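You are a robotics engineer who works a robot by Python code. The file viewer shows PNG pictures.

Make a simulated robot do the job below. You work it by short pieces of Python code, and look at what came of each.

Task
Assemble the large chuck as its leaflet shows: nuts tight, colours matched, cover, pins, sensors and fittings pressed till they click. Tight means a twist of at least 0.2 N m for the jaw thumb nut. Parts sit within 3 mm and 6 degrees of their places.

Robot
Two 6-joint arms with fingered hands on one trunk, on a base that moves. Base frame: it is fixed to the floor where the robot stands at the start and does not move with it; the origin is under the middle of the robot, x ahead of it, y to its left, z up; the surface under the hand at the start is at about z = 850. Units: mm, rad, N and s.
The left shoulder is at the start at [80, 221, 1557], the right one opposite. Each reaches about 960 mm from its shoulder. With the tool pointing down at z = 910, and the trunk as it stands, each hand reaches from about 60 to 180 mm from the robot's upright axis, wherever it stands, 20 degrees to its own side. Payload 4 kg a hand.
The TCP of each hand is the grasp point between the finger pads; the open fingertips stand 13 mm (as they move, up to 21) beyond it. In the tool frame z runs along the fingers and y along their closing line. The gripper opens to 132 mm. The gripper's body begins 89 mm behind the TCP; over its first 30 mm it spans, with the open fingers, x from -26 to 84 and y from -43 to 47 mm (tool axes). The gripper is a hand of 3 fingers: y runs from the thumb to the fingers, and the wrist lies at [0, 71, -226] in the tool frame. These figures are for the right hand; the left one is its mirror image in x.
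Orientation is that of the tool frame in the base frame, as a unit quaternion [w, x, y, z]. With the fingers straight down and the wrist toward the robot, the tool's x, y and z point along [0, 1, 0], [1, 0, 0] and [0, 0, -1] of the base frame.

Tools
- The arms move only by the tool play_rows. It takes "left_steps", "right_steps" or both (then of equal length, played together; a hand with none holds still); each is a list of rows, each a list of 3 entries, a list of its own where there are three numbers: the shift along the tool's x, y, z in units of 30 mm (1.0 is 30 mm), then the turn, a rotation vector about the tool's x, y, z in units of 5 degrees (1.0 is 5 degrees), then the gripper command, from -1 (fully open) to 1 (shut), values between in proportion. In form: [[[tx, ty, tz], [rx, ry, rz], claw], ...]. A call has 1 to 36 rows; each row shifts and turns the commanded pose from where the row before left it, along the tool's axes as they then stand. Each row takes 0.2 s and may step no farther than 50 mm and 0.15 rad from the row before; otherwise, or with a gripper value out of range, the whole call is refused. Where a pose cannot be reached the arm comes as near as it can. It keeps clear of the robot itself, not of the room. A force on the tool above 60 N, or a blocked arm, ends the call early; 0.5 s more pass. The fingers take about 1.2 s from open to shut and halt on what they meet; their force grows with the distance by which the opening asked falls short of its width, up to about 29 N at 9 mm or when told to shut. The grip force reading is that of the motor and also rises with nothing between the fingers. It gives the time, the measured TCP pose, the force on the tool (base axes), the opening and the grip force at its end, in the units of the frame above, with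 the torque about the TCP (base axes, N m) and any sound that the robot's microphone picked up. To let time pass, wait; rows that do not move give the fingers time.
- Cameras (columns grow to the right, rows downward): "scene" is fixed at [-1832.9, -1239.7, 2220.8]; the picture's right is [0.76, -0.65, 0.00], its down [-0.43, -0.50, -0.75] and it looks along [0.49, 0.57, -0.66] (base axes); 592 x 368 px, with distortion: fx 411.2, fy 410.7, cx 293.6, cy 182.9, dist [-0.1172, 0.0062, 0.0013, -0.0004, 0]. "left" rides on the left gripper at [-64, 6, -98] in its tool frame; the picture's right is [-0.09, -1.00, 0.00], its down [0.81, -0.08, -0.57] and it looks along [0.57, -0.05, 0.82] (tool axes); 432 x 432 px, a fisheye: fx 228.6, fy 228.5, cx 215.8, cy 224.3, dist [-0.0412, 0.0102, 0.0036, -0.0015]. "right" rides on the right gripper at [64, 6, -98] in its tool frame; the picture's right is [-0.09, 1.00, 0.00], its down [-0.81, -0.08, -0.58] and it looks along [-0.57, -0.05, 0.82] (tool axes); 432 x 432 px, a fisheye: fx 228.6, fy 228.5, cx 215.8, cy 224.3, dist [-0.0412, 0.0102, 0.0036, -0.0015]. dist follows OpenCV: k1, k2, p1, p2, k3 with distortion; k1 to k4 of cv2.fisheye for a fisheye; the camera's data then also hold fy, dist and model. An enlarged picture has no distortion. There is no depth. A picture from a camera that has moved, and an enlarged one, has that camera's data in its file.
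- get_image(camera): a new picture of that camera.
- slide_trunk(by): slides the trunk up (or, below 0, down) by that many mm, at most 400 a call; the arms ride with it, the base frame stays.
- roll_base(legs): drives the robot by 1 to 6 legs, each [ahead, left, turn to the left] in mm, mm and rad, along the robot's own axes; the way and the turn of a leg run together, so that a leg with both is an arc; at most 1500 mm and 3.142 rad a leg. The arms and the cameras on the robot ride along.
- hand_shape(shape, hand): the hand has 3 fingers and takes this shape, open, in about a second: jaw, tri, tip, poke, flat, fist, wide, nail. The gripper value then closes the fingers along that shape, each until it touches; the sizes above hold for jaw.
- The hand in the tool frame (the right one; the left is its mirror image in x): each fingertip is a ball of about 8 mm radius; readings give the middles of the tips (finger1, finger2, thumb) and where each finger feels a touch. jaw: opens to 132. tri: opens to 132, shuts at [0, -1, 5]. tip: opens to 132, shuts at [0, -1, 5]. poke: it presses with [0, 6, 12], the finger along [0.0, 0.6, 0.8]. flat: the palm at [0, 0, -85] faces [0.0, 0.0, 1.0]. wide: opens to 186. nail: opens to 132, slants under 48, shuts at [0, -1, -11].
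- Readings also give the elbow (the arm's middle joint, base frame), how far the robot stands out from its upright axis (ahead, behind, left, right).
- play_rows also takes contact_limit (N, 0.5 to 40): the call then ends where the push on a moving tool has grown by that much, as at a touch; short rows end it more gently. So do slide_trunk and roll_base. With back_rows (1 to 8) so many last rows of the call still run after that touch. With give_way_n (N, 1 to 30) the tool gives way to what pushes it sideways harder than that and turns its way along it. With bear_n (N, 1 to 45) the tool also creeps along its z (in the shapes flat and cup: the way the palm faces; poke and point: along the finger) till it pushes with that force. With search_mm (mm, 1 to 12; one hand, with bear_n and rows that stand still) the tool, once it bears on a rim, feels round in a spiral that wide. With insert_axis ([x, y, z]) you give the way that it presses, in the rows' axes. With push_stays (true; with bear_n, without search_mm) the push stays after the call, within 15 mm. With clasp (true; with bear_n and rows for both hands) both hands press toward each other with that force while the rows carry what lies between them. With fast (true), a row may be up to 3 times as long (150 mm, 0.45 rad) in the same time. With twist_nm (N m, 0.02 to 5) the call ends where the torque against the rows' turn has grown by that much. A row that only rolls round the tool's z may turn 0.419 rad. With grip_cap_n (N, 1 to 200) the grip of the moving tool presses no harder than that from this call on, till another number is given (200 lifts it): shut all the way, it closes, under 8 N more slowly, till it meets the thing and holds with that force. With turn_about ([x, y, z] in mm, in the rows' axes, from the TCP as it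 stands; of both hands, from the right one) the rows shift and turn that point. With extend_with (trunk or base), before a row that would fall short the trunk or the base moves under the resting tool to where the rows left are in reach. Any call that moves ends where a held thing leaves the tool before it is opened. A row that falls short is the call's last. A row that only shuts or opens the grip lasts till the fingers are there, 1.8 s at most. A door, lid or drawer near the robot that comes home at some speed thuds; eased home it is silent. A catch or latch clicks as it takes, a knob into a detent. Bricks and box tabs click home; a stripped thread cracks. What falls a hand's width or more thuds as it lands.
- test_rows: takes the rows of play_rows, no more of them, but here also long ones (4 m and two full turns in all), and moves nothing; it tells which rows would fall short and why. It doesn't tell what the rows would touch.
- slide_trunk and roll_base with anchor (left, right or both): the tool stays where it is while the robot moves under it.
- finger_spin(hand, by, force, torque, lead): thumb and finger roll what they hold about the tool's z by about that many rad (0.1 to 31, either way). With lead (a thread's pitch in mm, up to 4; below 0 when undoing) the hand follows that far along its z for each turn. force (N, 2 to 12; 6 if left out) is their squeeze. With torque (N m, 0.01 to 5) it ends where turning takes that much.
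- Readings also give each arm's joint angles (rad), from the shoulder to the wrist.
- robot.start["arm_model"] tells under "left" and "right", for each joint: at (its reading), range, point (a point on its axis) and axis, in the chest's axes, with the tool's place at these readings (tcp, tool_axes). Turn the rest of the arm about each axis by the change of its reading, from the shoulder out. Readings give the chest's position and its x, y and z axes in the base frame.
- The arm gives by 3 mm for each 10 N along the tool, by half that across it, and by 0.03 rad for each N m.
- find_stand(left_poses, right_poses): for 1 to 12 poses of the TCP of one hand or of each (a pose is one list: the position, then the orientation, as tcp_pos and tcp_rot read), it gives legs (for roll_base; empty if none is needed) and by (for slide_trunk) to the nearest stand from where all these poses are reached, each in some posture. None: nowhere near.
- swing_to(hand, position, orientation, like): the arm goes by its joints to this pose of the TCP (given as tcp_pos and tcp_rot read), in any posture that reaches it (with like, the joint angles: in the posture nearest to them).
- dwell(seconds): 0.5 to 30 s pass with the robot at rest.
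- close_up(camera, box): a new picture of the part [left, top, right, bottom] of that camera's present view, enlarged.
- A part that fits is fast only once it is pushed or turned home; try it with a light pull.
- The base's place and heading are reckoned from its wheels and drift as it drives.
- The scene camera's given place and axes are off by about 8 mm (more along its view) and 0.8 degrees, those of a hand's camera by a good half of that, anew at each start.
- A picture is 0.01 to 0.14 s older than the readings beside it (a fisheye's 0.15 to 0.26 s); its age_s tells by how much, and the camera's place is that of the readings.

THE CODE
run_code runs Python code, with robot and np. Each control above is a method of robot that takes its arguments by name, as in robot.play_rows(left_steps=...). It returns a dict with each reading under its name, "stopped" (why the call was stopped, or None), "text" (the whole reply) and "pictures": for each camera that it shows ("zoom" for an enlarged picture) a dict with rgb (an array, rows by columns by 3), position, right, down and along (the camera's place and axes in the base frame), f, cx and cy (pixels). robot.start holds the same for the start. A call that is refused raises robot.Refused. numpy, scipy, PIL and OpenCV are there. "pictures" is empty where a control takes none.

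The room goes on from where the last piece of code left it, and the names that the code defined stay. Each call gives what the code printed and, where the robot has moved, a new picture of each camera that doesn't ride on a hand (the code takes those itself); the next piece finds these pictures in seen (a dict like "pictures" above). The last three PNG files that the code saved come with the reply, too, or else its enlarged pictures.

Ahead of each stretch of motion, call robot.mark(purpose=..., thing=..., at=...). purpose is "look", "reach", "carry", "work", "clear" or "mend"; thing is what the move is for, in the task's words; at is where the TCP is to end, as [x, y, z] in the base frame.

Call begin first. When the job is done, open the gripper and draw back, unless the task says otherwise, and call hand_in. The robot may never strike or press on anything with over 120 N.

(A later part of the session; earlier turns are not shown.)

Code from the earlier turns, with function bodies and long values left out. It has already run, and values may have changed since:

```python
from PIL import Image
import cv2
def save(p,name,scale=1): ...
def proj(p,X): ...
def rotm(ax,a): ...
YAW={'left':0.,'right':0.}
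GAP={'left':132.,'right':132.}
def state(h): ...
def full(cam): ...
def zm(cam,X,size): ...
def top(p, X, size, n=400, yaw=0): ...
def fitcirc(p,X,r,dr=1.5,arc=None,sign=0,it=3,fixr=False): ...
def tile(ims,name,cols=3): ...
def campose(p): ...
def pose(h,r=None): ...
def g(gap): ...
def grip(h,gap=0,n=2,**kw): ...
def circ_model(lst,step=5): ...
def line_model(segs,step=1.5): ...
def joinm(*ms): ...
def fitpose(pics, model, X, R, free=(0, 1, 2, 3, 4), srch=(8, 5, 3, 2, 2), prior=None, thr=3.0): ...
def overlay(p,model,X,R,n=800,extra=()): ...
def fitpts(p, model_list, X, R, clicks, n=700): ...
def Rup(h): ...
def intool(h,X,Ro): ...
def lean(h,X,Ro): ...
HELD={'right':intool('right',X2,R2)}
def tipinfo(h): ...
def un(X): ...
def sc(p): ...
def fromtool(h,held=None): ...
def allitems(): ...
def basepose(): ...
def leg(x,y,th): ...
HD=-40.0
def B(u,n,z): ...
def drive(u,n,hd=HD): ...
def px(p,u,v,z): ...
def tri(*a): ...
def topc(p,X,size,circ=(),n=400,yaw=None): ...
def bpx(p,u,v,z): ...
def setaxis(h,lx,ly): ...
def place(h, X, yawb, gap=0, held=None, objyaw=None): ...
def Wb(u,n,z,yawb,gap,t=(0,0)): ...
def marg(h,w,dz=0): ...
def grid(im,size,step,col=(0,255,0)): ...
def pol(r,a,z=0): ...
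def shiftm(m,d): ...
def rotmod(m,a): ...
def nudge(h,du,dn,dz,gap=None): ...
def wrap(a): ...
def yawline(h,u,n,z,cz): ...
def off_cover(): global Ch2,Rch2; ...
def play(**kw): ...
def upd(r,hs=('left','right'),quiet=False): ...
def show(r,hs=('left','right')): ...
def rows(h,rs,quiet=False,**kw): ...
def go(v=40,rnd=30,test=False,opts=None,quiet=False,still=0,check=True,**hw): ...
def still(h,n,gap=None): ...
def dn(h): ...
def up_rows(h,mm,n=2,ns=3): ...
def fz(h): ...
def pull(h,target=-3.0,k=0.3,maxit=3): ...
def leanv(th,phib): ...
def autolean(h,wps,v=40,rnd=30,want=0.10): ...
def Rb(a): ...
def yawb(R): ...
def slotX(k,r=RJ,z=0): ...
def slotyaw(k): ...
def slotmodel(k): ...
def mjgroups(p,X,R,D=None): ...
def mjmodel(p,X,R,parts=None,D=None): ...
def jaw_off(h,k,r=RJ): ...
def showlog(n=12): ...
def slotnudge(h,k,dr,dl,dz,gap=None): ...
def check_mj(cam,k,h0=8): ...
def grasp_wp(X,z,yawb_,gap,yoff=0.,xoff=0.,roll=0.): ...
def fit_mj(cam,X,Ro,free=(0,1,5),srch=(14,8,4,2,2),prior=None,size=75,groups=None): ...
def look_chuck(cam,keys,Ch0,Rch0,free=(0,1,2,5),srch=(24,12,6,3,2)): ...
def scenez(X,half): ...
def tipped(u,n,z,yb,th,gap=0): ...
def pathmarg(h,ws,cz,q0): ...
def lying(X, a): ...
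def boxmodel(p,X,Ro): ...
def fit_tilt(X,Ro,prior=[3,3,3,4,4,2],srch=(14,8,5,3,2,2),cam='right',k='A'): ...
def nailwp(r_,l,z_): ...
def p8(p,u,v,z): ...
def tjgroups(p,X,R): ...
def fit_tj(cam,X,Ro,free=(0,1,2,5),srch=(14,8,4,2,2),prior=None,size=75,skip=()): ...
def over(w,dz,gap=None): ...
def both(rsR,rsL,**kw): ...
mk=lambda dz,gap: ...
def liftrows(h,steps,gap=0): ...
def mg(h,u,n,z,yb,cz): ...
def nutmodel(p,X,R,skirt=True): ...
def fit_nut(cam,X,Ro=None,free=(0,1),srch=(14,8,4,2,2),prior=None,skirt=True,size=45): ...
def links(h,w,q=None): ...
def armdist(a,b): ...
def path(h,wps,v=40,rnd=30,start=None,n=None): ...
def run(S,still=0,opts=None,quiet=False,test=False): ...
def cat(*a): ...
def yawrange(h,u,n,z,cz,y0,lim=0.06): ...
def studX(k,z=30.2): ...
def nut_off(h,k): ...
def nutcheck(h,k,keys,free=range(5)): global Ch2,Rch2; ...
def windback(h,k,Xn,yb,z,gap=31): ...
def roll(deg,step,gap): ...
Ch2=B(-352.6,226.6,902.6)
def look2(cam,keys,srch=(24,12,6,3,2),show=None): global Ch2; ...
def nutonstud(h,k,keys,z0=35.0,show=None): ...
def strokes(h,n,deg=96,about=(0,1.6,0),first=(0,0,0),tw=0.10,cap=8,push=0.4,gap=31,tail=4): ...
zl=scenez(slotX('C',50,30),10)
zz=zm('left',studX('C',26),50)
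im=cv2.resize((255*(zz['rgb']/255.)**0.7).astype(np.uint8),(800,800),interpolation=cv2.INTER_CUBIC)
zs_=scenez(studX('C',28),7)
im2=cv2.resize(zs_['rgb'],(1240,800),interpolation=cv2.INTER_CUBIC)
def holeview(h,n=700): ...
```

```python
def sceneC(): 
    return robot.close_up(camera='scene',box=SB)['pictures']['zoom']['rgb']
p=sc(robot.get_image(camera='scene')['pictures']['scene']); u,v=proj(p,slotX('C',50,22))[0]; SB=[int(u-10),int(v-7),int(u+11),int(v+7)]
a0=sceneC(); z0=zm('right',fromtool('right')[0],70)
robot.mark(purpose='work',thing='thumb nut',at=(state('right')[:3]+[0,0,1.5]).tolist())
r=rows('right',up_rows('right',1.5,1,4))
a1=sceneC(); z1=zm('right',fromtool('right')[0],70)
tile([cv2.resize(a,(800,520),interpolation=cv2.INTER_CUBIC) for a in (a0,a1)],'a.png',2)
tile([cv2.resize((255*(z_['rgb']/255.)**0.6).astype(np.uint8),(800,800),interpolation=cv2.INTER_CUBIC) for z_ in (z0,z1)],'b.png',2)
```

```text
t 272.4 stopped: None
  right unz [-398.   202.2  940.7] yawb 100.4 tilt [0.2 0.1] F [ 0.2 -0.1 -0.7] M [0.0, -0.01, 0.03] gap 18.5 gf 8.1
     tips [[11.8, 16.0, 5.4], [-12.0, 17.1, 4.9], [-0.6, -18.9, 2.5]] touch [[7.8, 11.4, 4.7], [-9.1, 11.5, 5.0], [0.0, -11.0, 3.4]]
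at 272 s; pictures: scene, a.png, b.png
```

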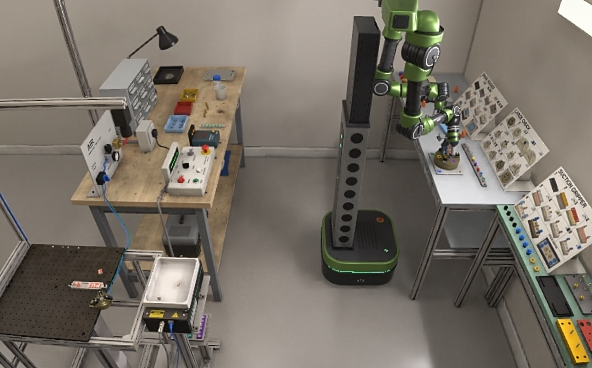

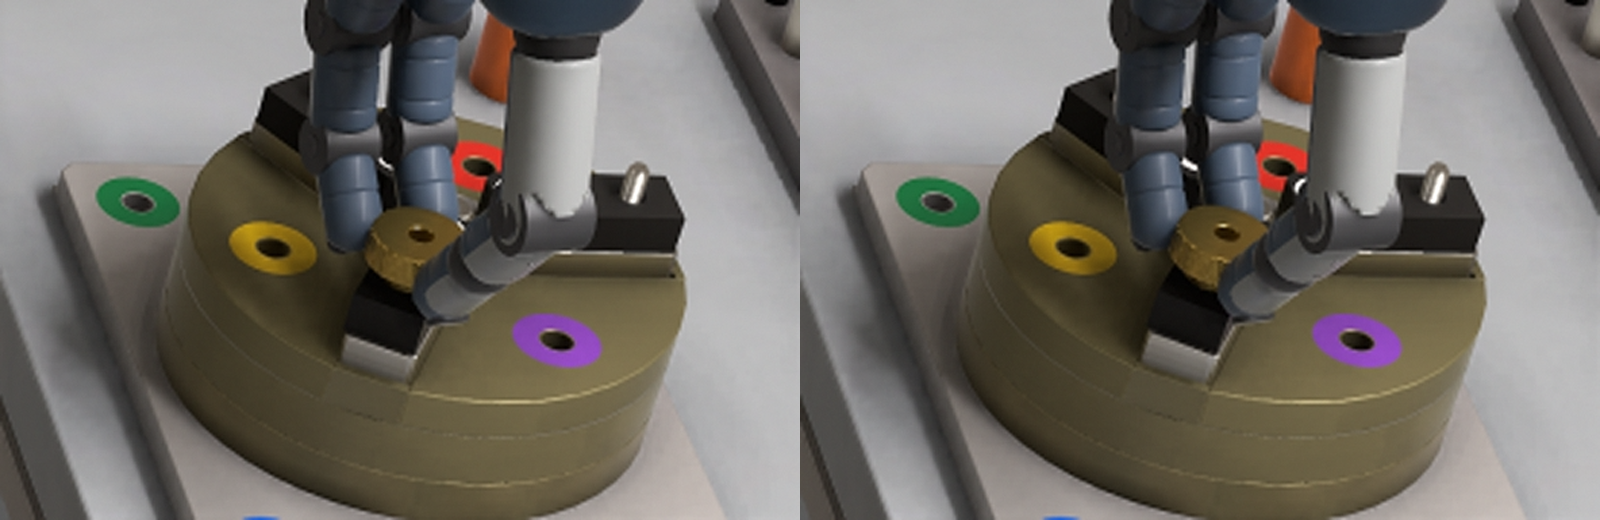

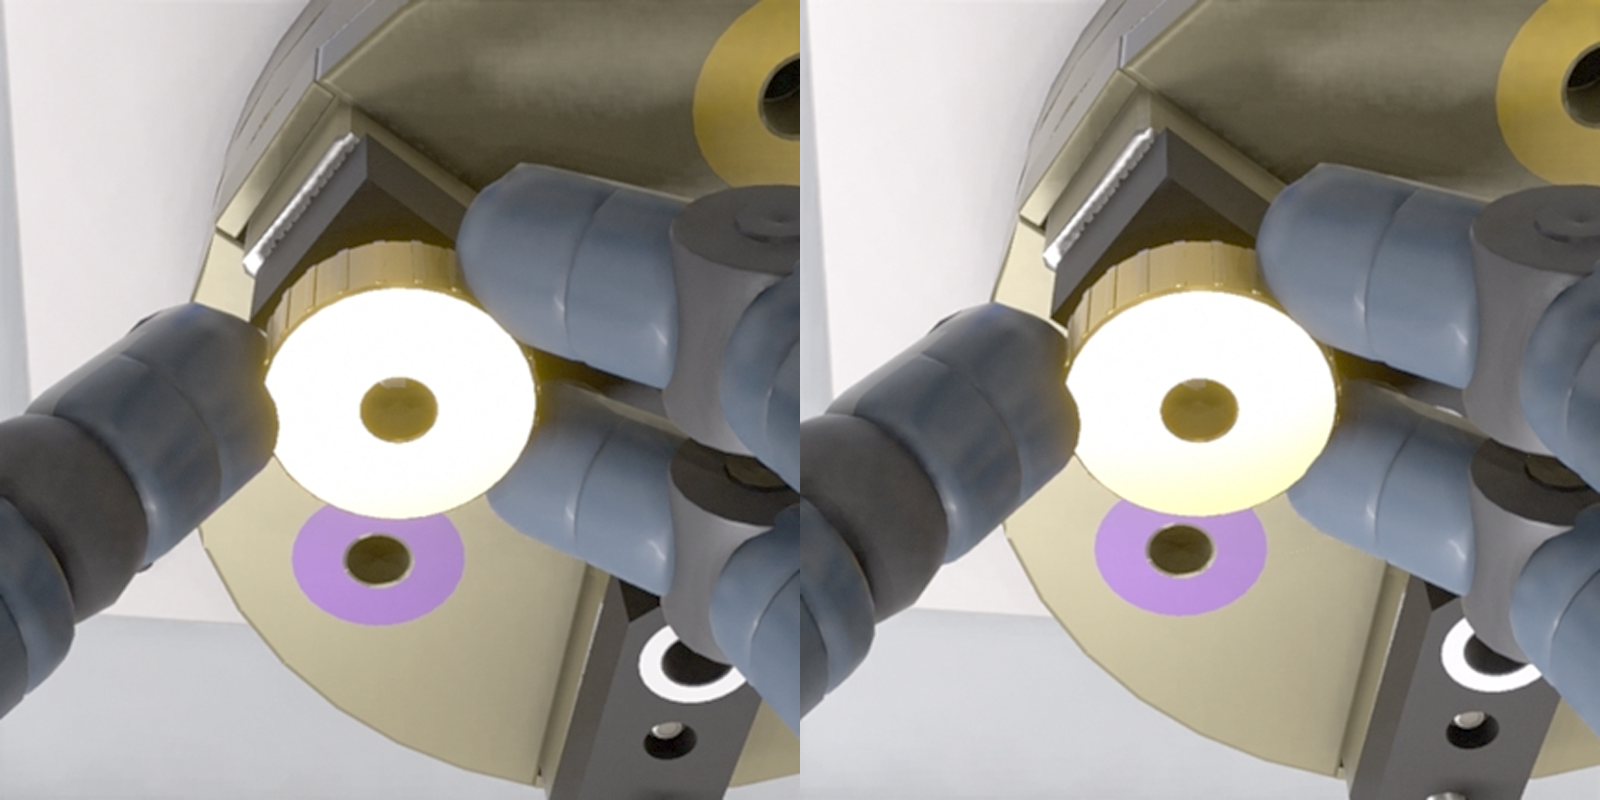

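```python
def strokes(h,n,deg=96,about=(0,1.6,0),first=(0,0,0),tw=0.10,cap=12,push=0.3,gap=31,tail=4,pre=0,back=None):
    R=pose(h)[1]; y0=YAW[h]; rs=[mk(pre,0)] if pre else []
    for i in range(n):
        v=(R.T@B(*first) if i==0 else np.zeros(3))+[0,0,-push]
        rs+=[[(v*0.1/30).tolist(),[0,0,0],g(gap)],[(v*0.9/30).tolist(),[0,0,0],g(gap)]]+roll(-(back if back is not None and i==0 else deg),24,gap)+[mk(push/3,0)]*3+roll(deg,16,0)+[mk(0,0)]
    rs+=[mk(0,0)]*(tail-1)
    r=play(**{h+'_steps':rs},grip_cap_n=cap,twist_nm=tw,turn_about=list(about)); GAP[h]=0
    YAW[h]=y0+deg/2; upd(r,(h,)); print(r.get('heard')); return r
robot.mark(purpose='work',thing='thumb nut',at=(state('right')[:3]-[0,0,2]).tolist())
r=strokes('right',2,first=(0,1.0,-0.6),pre=1.5,tail=3)
im=nutonstud('right','C',['purple','blue','green','yellow']); Image.fromarray(im).save('a.png')
zl=scenez(slotX('C',50,30),10); save(zl,'b.png',2)
```

```text
t 283.7 stopped: None
  right unz [-396.9  203.3  939.3] yawb 100.1 tilt [0.  0.2] F [-0.  -2.6 -0.2] M [0.01, 0.0, 0.01] gap 18.2 gf 9.8
     tips [[11.8, 16.0, 5.4], [-12.0, 17.1, 4.9], [0.3, -17.7, 3.2]] touch [[8.3, 11.9, 5.3], [-8.5, 11.6, 5.0], [-0.6, -9.7, 3.2]]
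None
chuck [-351.4  226.9  902.7] (65, 720)
nut right [-394.2  201.2  937.7] tilt [0. 0.] (13, 164)
nut right [-394.4  200.7  938.8] tilt [0. 0.] (30, 164)
in tool [2.13, 2.95, 0.48] axis lean deg (x,y) [ 0.1 -0.1]
nut bottom off stud top (u,n,z) [ 0.4 -0.7 -7.1] top above face 36.1 tilt [0. 0.]
TCP above face 36.5
at 284 s; pictures: scene, a.png, b.png
```

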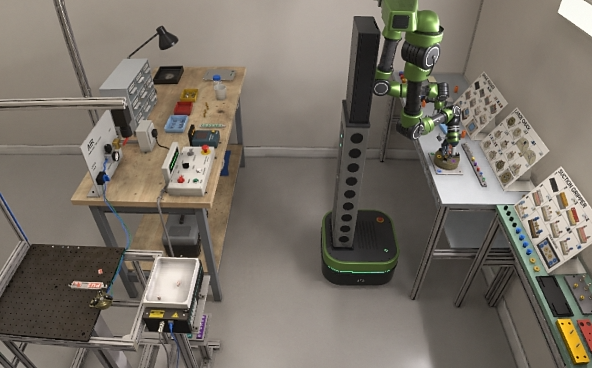

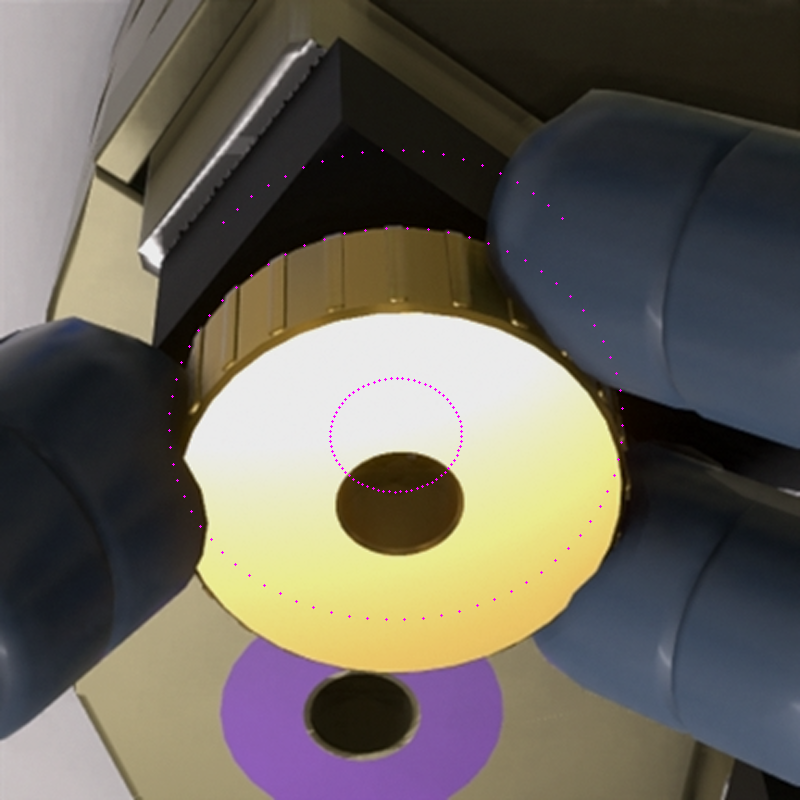

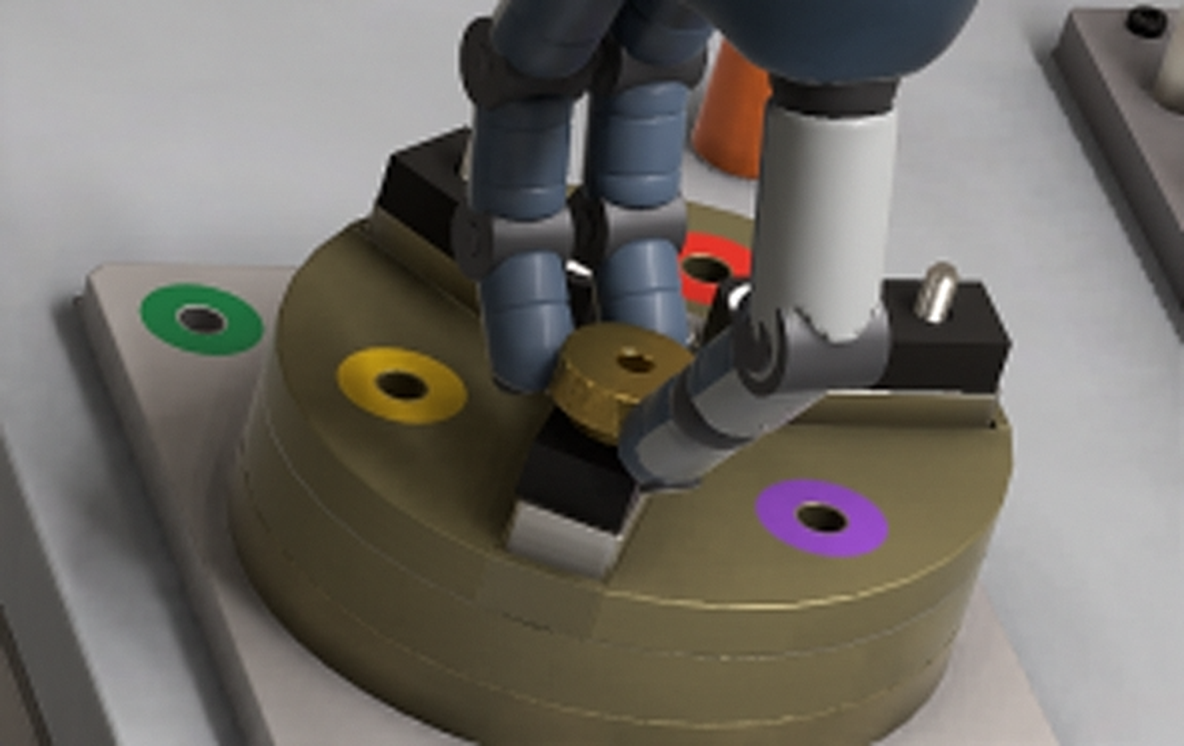

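```python
r=rows('right',still('right',4,31))
def nutonstud(h,k,keys,z0=35.0,show=None):
    look2(h,keys,show=show); best=None
    zz=zm(h,studX(k,z0-3),50)
    for d in [(0,0)]+[(2.5*np.cos(a),2.5*np.sin(a)) for a in np.arange(6)*np.pi/3]:
        X=studX(k,z0)+[d[0],d[1],0]; m=nutmodel(zz,X,np.eye(3)); X,Ro,n_=fitpose(zz,m,X,np.eye(3),free=(0,1),srch=(14,8,4,2))
        if best is None or n_[0]>best[0]: best=(n_[0],X)
    X,Ro,im=fit_nut(h,best[1],np.eye(3),free=range(5),prior=[2,2,2,2,2,2],srch=(6,4,2,2)); HELD[h]=lean(h,X,Ro); nut_off(h,k)
    print('TCP above face %.1f'%(state(h)[2]-Ch2[2]),'stud axis in tool',intool(h,studX(k,X[2]-Ch2[2]),np.eye(3))[0]); return im
im=nutonstud('right','C',['purple','blue','green','yellow']); Image.fromarray(im).save('a.png')
zl=scenez(slotX('C',50,30),10); save(zl,'b.png',2)
```

```text
t 285.3 stopped: None
  right unz [-396.8  203.6  939.2] yawb 100.1 tilt [0.  0.2] F [-0.4 -0.5  0.1] M [0.0, -0.01, 0.04] gap 31.5 gf 0.1
chuck [-351.7  227.   902.8] (62, 720)
nut right [-394.4  203.   937.1] tilt [-0.1  0. ] (129, 164)
in tool [0.2, 2.55, 2.09] axis lean deg (x,y) [ 0.2 -0.1]
nut bottom off stud top (u,n,z) [ 0.7  1.5 -8.8] top above face 34.4 tilt [-0.1  0. ]
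TCP above face 36.5 stud axis in tool [1.8 2.2 2.1]
at 285 s; pictures: scene, a.png, b.png
```

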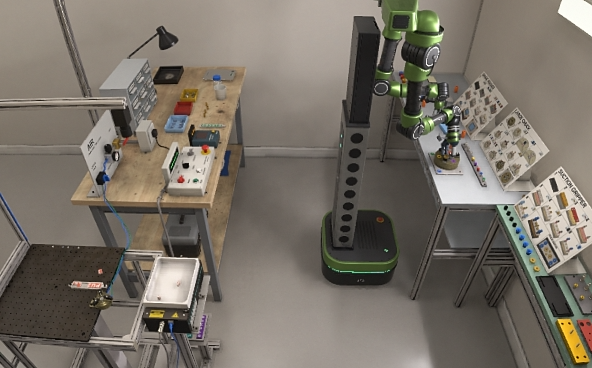

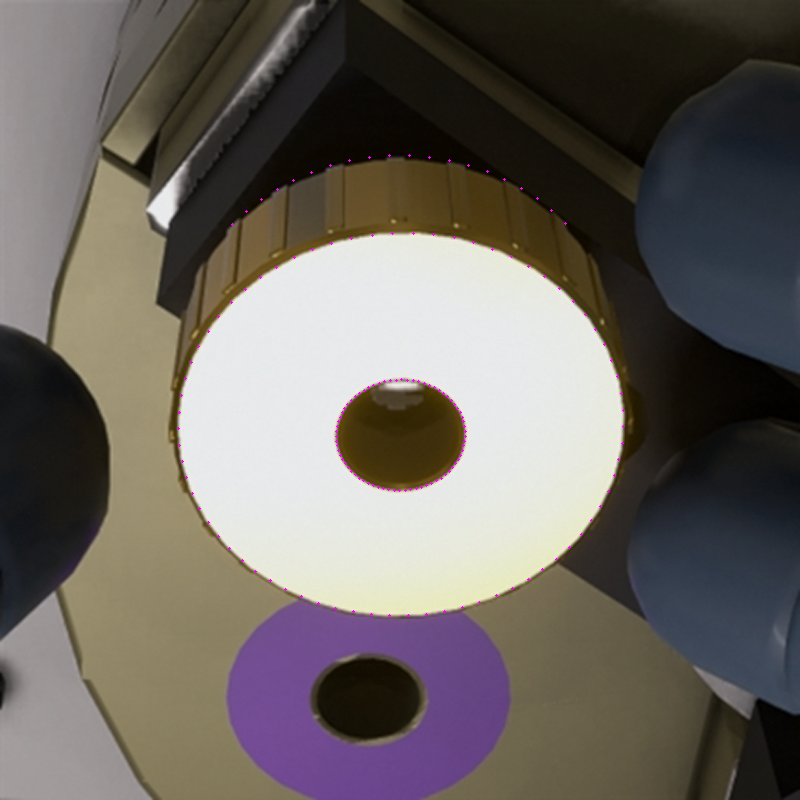

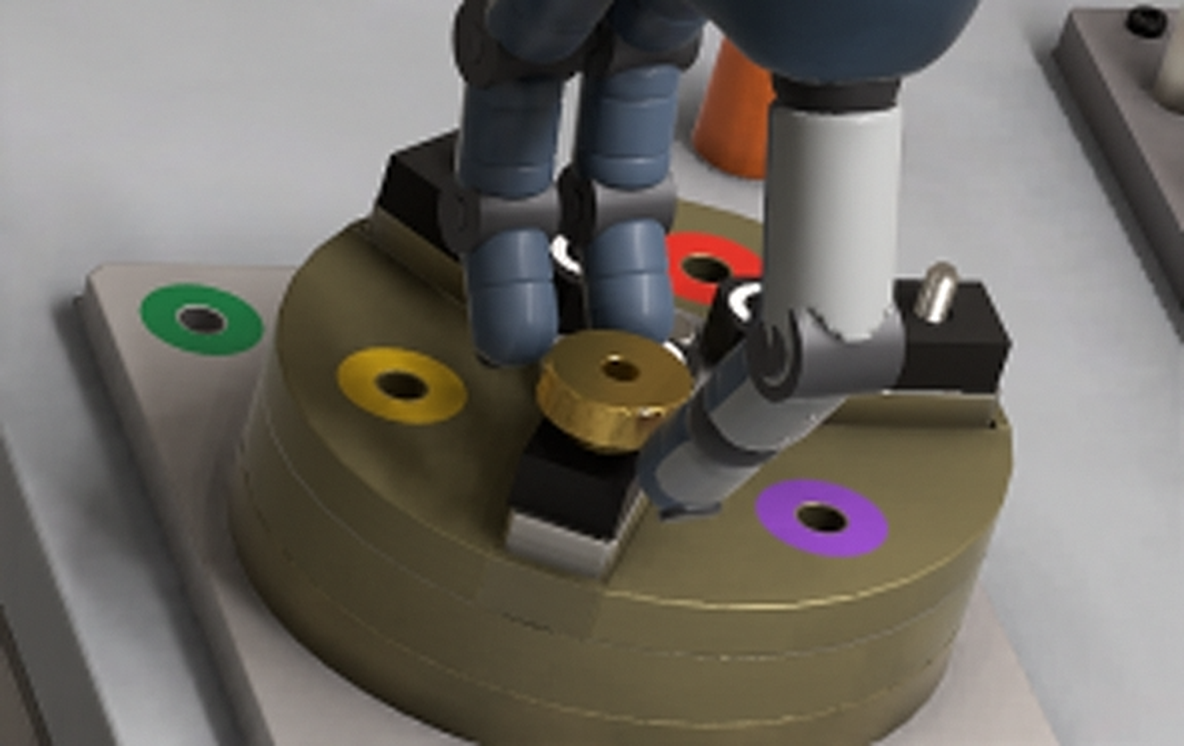

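```python
pE=HELD['right'][0].copy()
sh=np.array([0.6,0.2,0.7]); ab=np.array([0,1.6,0])
r=rows('right',[[(sh/30).tolist(),[0,0,0],g(31)]]+roll(-96,24,31)+still('right',4,31),turn_about=ab.tolist()); YAW['right']=196+HD; YAW['right']=state('right')[3]
im=nutonstud('right','C',['purple','blue','yellow'],z0=34.4); Image.fromarray(im).save('a.png')
pS=HELD['right'][0].copy(); p0=(pE-sh)[:2]
Q=rotm([0,0,1],np.radians(96))[:2,:2]; piv=np.linalg.solve(np.eye(2)-Q,pS[:2]-Q@p0); print('p end',p0,'p start',pS,'effective pivot',piv,'offset e',piv-ab[:2])
```

```text
t 287.2 stopped: None
  right unz [-396.6  204.   936.9] yawb 196.1 tilt [-0.1  0.2] F [ 0.5 -0.1  0.1] M [0.04, 0.01, -0.03] gap 31.2 gf 0.0
chuck [-353.1  226.6  901.8] (77, 405)
nut right [-395.   201.1  936.3] tilt [-0.4 -0.2] (97, 164)
in tool [-2.3, 2.31, 0.56] axis lean deg (x,y) [0.5 0.4]
nut bottom off stud top (u,n,z) [ 1.5  0.1 -8.7] top above face 34.5 tilt [-0.4 -0.2]
TCP above face 35.1 stud axis in tool [-0.9  2.7  0.6]
p end [-0.4  2.3] p start [-2.3  2.3  0.6] effective pivot [-1.3  1.5] offset e [-1.3 -0.1]
at 287 s; pictures: scene, a.png
```

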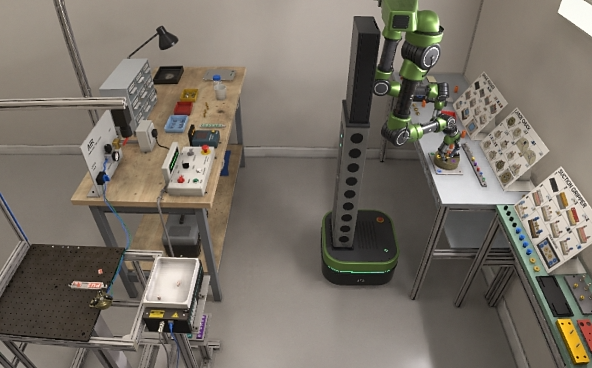

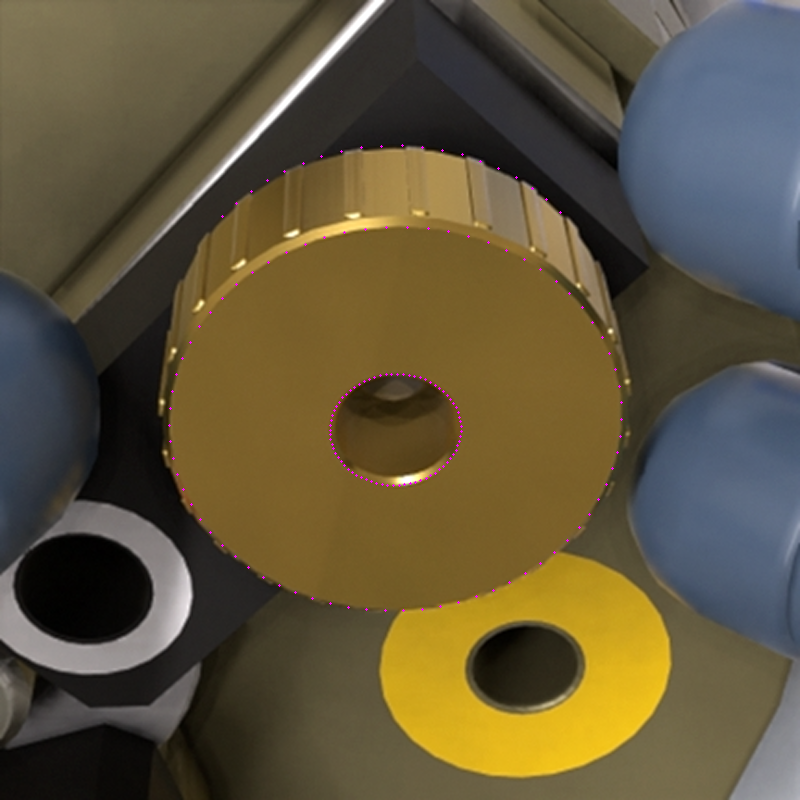

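```python
XB={'right':-1.2,'left':0.0}
def strokes2(h,n,deg=96,about=(0,2.3,0),shift=(0,0,0),tw=0.10,cap=12,push=0.3,gap=31,tail=4,reopen=False):
    # starts open, wound back; ends shut at the end of the stroke (or open and wound back)
    y0=YAW[h]; rs=[[(np.array(shift)/30).tolist(),[0,0,0],g(gap)]] if np.any(shift) else []
    for i in range(n):
        if i: rs+=[mk(-push*0.1,gap),mk(-push*0.9,gap)]+roll(-deg,24,gap)
        rs+=[mk(push/3,0)]*3+roll(deg,16,0)+[mk(0,0)]
    rs+=[mk(0,0)]*(tail-1)
    r=play(**{h+'_steps':rs},grip_cap_n=cap,twist_nm=tw,turn_about=list(about)); GAP[h]=0
    YAW[h]=y0-deg/2; upd(r,(h,)); print(r.get('heard')); return r
r=strokes2('right',2,shift=(-1.1,0,-0.2))
im=nutonstud('right','C',['purple','blue','green','yellow'],z0=34); Image.fromarray(im).save('a.png')
zl=scenez(slotX('C',50,30),10); save(zl,'b.png',2)
```

```text
t 295.6 stopped: None
  right unz [-398.   201.7  938.8] yawb 100.1 tilt [-0.3  0.2] F [-0.6 -0.1 -0. ] M [0.03, 0.0, 0.04] gap 18.7 gf 12.0
     tips [[11.8, 17.2, 4.5], [-12.7, 15.9, 5.4], [0.2, -16.1, 4.4]] touch [[8.8, 12.0, 4.9], [-7.9, 11.6, 5.5], [-1.0, -9.8, 3.7]]
None
chuck [-353.3  227.4  904.2] (48, 720)
nut right [-394.9  202.1  938.3] tilt [ 1.4 -1.6] (120, 164)
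in tool [-1.03, 3.04, 0.41] axis lean deg (x,y) [1.3 1.3]
nut bottom off stud top (u,n,z) [ 1.5  0.6 -9. ] top above face 34.2 tilt [ 1.4 -1.6]
TCP above face 34.6 stud axis in tool [-0.5  1.3  0.4]
at 296 s; pictures: scene, a.png, b.png
```

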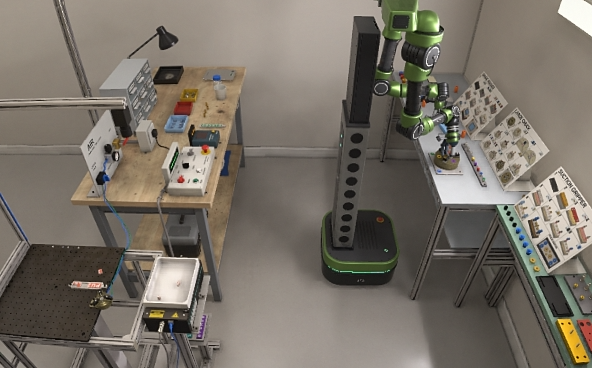

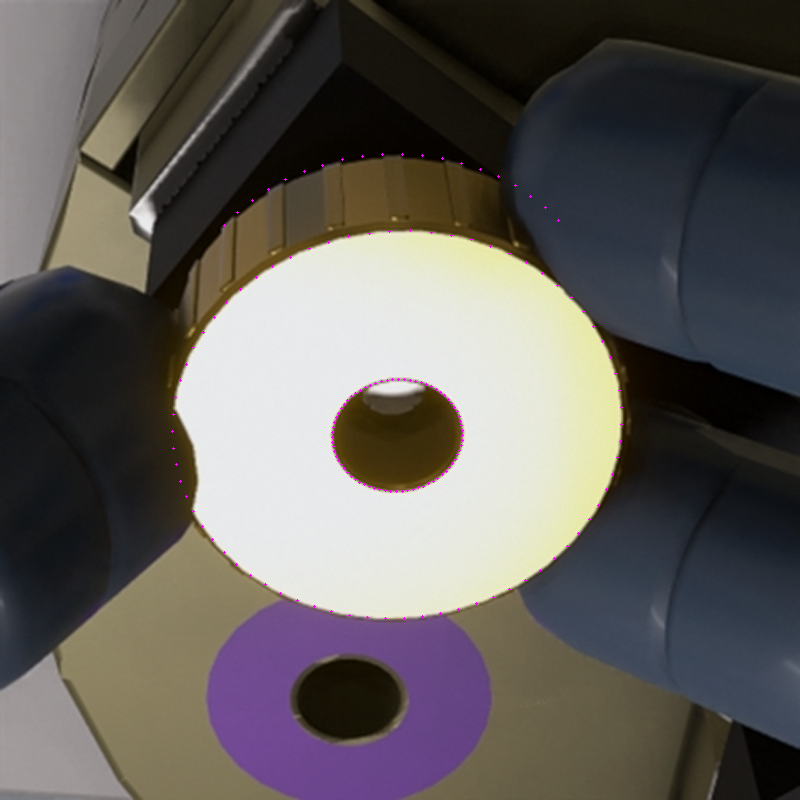

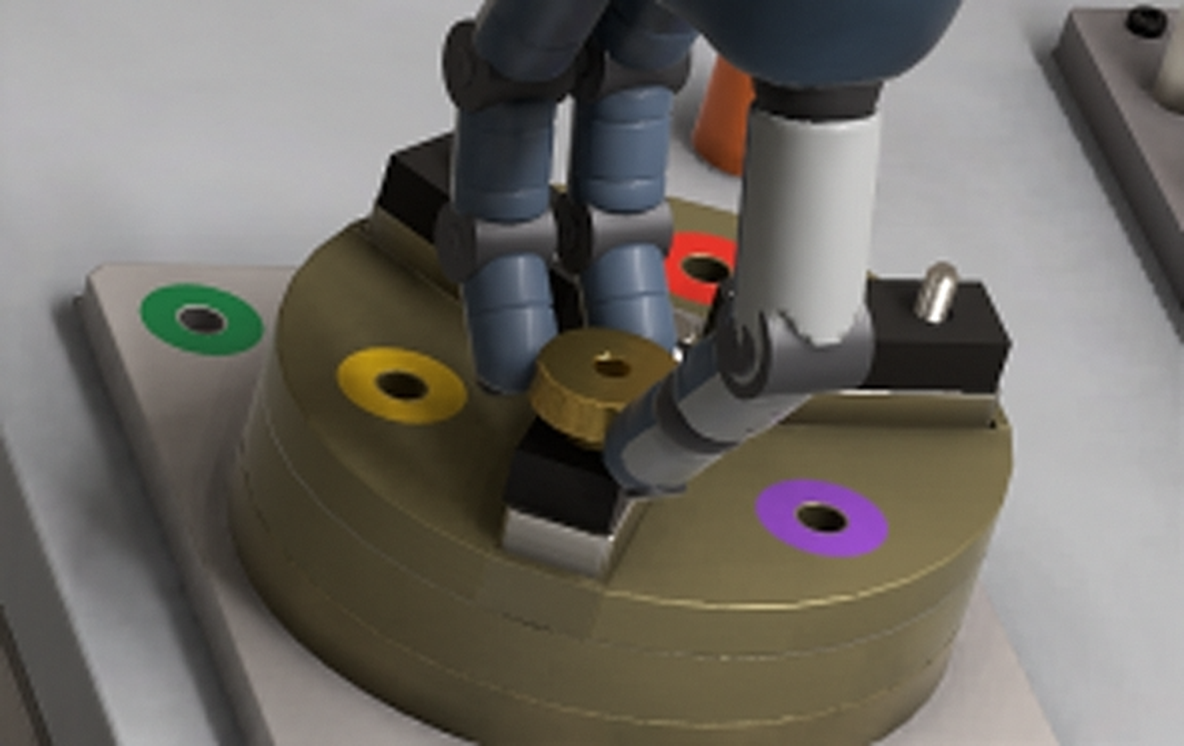

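```python
r=strokes('right',2,about=(0,2.2,0),first=(-0.3,0.5,0),tail=4)
im=nutonstud('right','C',['purple','blue','green','yellow'],z0=33.5); Image.fromarray(im).save('a.png')
zl=scenez(slotX('C',50,30),10); save(zl,'b.png',2)
```

```text
t 306.8 stopped: None
  right unz [-397.7  202.8  937.5] yawb 100.2 tilt [-0.1  0.2] F [ 0.2 -1.  -0.1] M [0.0, 0.0, 0.02] gap 18.6 gf 7.9
     tips [[11.8, 17.2, 4.5], [-12.7, 15.9, 5.4], [-0.2, -17.4, 3.7]] touch [[8.3, 12.0, 5.3], [-8.3, 11.1, 4.9], [-1.4, -10.7, 3.9]]
None
chuck [-352.   228.   903.2] (77, 720)
nut right [-395.3  203.9  936.4] tilt [-0.2 -0. ] (114, 165)
in tool [-1.58, 2.1, 1.12] axis lean deg (x,y) [ 0.2 -0.4]
nut bottom off stud top (u,n,z) [  0.1   1.4 -10. ] top above face 33.2 tilt [-0.2 -0. ]
TCP above face 34.4 stud axis in tool [-0.2  2.3  1.1]
at 307 s; pictures: scene, a.png, b.png
```

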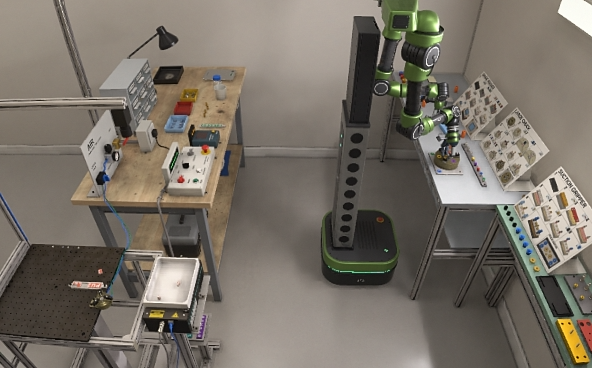

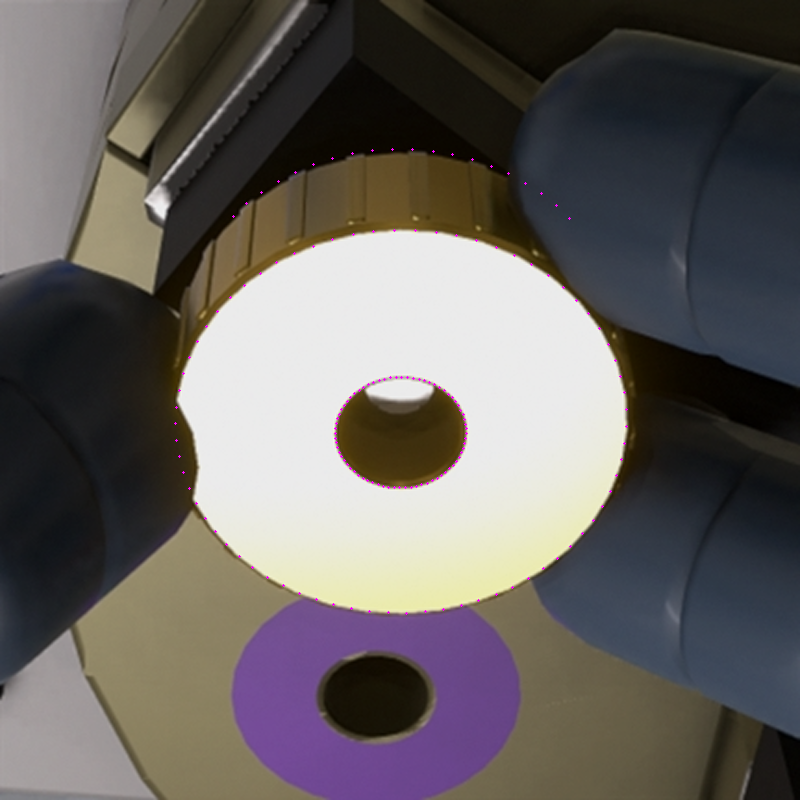

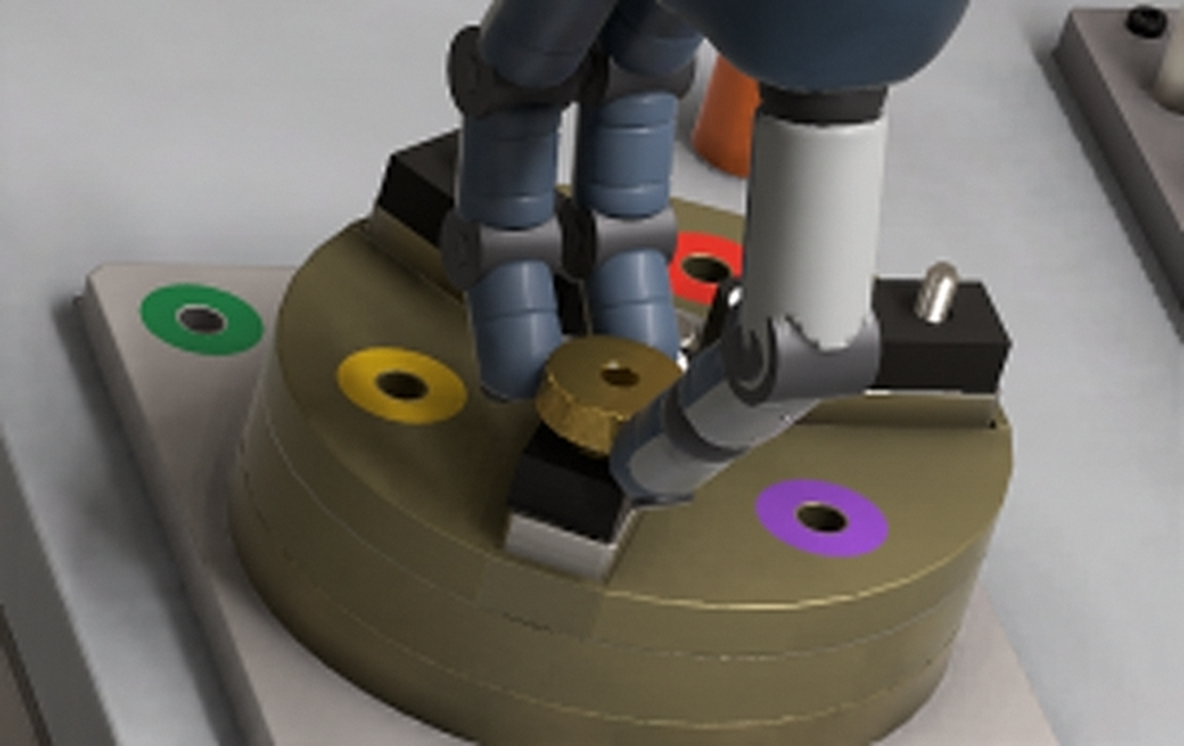

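```python
r=strokes('right',2,about=(0,2.3,0),first=(0,-0.3,0.0),tail=4)
im=nutonstud('right','C',['purple','blue','green','yellow'],z0=33); Image.fromarray(im).save('a.png')
zl=scenez(slotX('C',50,30),10); save(zl,'b.png',2)
```

```text
t 317.9 stopped: None
  right unz [-398.3  201.5  937.1] yawb 100.2 tilt [-0.1  0.3] F [ 0.5 -0.5 -0.1] M [0.04, -0.04, 0.02] gap 18.8 gf 12.2
     tips [[12.1, 15.8, 4.6], [-12.7, 15.9, 5.4], [0.3, -17.3, 2.5]] touch [[7.7, 12.6, 4.7], [-7.3, 11.9, 5.8], [1.0, -11.3, 3.7]]
None
chuck [-353.2  227.4  902.7] (66, 720)
nut right [-395.9  202.2  935.3] tilt [ 0.7 -1. ] (120, 164)
in tool [-1.15, 2.28, 1.76] axis lean deg (x,y) [1.1 0.6]
nut bottom off stud top (u,n,z) [  0.5   0.6 -10.5] top above face 32.7 tilt [ 0.7 -1. ]
TCP above face 34.5 stud axis in tool [-0.7  1.7  1.8]
at 318 s; pictures: scene, a.png, b.png
```

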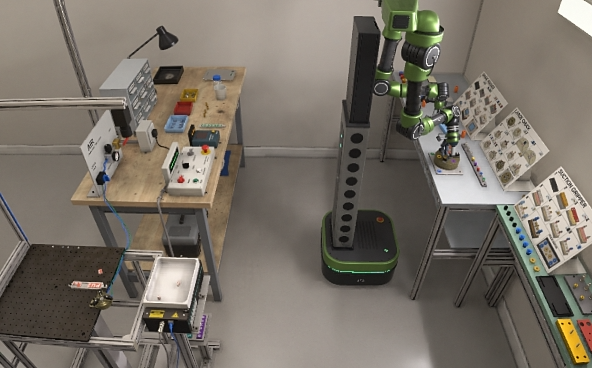

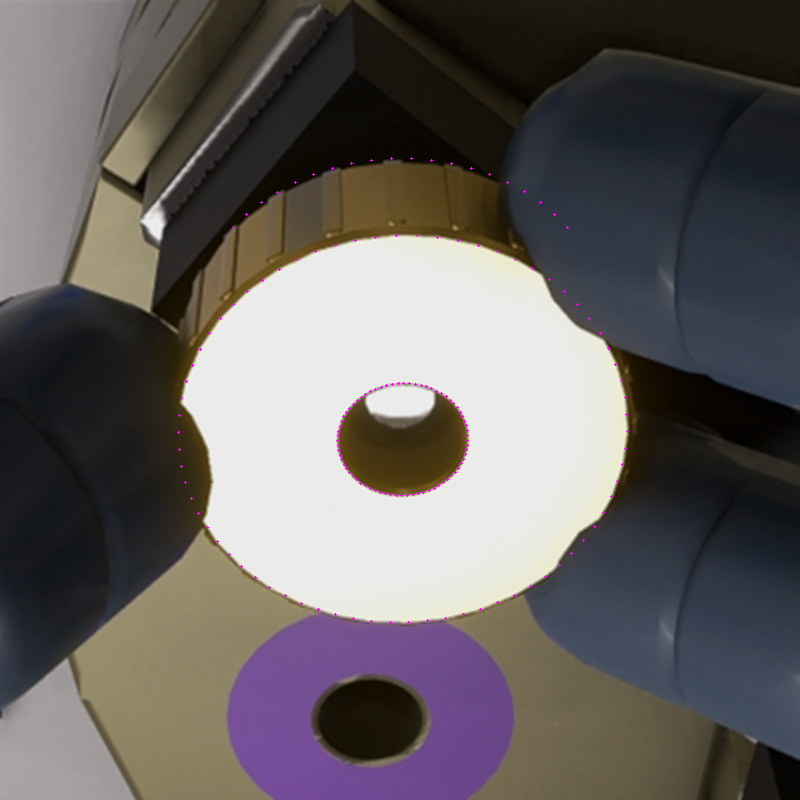

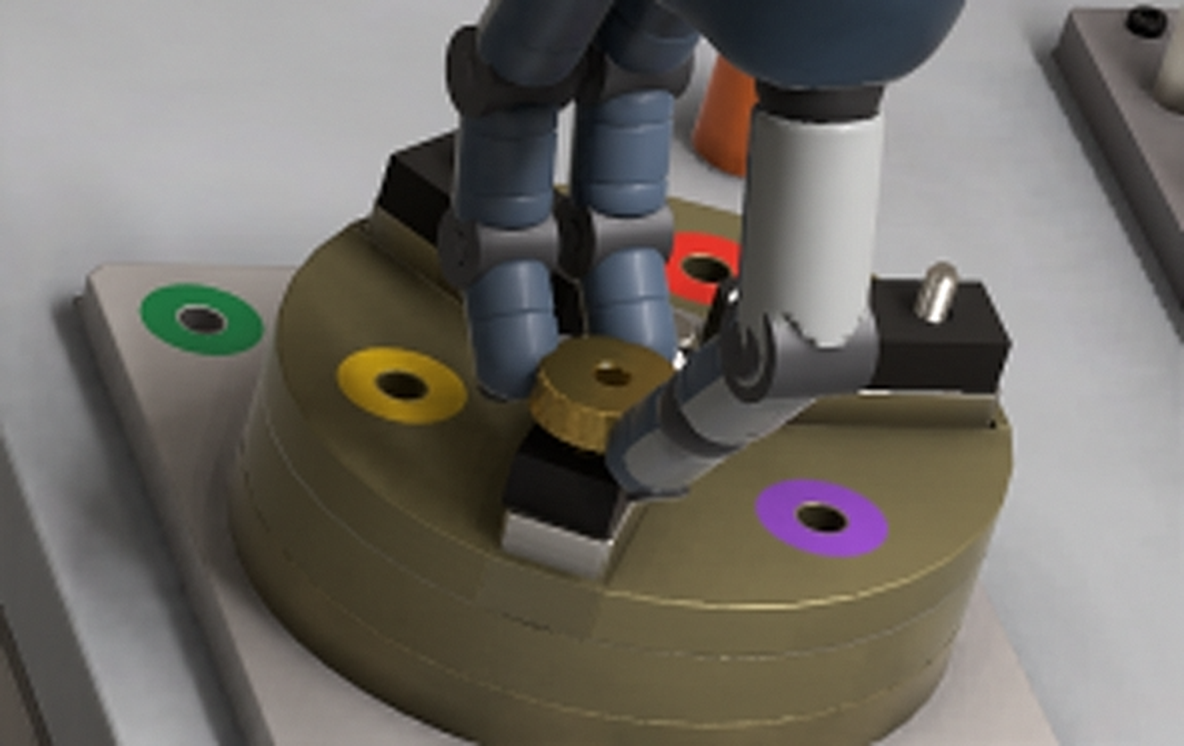

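```python
KN=0.982
def nutmodel(p,X,R,skirt=True):
    c=R.T@(p['position']-X); al=np.degrees(np.arctan2(c[1],c[0]))
    L=[(12.85*KN,0),(3.73*KN,0)]
    if skirt: L.append((13.3*KN,-9.1*KN,(al-50,al+50)))
    return circ_model(L,5)
NH=14.5
def nut_off(h,k):
    X,Ro=fromtool(h); d=X-Ro[:,2]*NH-studX(k); print('nut bottom off stud top (u,n,z)',un(d),'top above face %.1f'%(X[2]-Ch2[2]),'tilt',np.degrees(un(Ro[:,2])[:2])); return d
im=nutonstud('right','C',['purple','blue','green','yellow'],z0=34.5)
r=strokes('right',2,about=(0,2.3,0),first=(0,0.3,0.0),tail=4)
im=nutonstud('right','C',['purple','blue','green','yellow'],z0=34); Image.fromarray(im).save('a.png')
zl=scenez(slotX('C',50,30),10); save(zl,'b.png',2)
```

```text
chuck [-353.1  227.4  902.6] (57, 720)
nut right [-396.   201.   937.4] tilt [ 0.6 -1. ] (122, 164)
in tool [0.07, 2.36, -0.3] axis lean deg (x,y) [1.1 0.5]
nut bottom off stud top (u,n,z) [ 0.4 -0.7 -9.9] top above face 34.8 tilt [ 0.6 -1. ]
TCP above face 34.5 stud axis in tool [-0.7  1.7 -0.3]
t 328.7 stopped: None
  right unz [-397.8  201.8  938. ] yawb 100.2 tilt [ 0.  -0.1] F [-0.6 -1.1  0. ] M [0.02, -0.01, 0.02] gap 20.0 gf 12.4
     tips [[12.1, 15.8, 4.6], [-12.7, 15.9, 5.4], [0.3, -17.3, 2.5]] touch [[8.1, 12.5, 5.0], [-7.8, 12.6, 5.5], [-1.1, -10.4, 3.5]]
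None
chuck [-352.7  226.5  903.5] (68, 720)
nut right [-395.2  201.4  937.7] tilt [0.3 0.2] (114, 164)
in tool [-0.13, 2.6, 0.31] axis lean deg (x,y) [-0.3  0.3]
nut bottom off stud top (u,n,z) [  0.8   0.3 -10.5] top above face 34.2 tilt [0.3 0.2]
TCP above face 34.5 stud axis in tool [0.4 1.8 0.3]
at 329 s; pictures: scene, a.png, b.png
```

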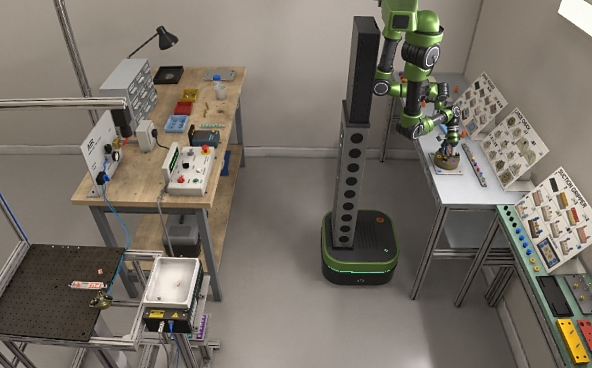

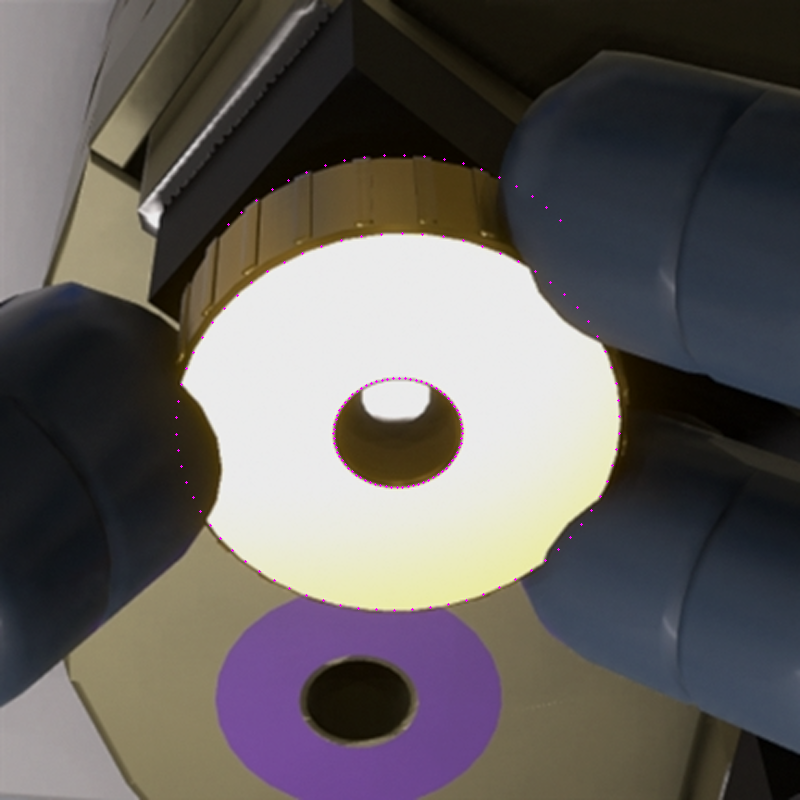

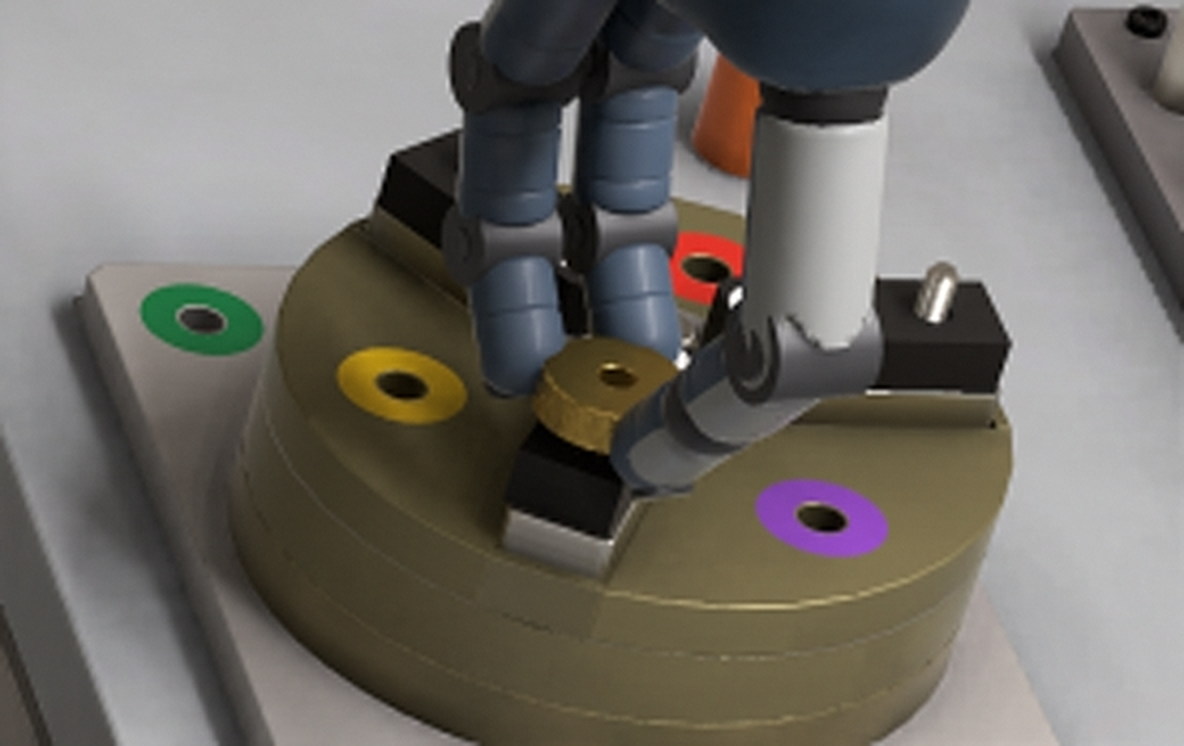

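```python
r=strokes('right',2,about=(0,2.3,0),first=(-0.3,0,0.0),tail=4)
im=nutonstud('right','C',['purple','blue','green','yellow'],z0=34); Image.fromarray(im).save('a.png')
zl=scenez(slotX('C',50,30),10); save(zl,'b.png',2)
```

```text
t 339.8 stopped: stopped in row 33 (right hand): the torque grew by the amount asked; the commanded pose is now the measured one
  right unz [-398.2  203.1  937.4] yawb 100.5 tilt [-0.2  0.3] F [-1.6 -1.8  0.2] M [0.04, -0.04, 0.13] gap 19.5 gf 11.9
     tips [[11.1, 17.2, 4.9], [-12.7, 16.7, 4.6], [-0.2, -16.1, 3.2]] touch [[7.5, 12.9, 4.7], [-6.5, 12.5, 4.9], [1.7, -9.3, 3.3]]
None
chuck [-352.4  227.7  902.5] (42, 720)
nut right [-395.2  202.4  936.2] tilt [-0.   0.1] (112, 164)
in tool [0.12, 3.13, 1.13] axis lean deg (x,y) [ 0.1 -0.4]
nut bottom off stud top (u,n,z) [  0.6   0.1 -11. ] top above face 33.7 tilt [-0.   0.1]
TCP above face 34.9 stud axis in tool [0.4 2.6 1.1]
at 340 s; pictures: scene, a.png, b.png
```

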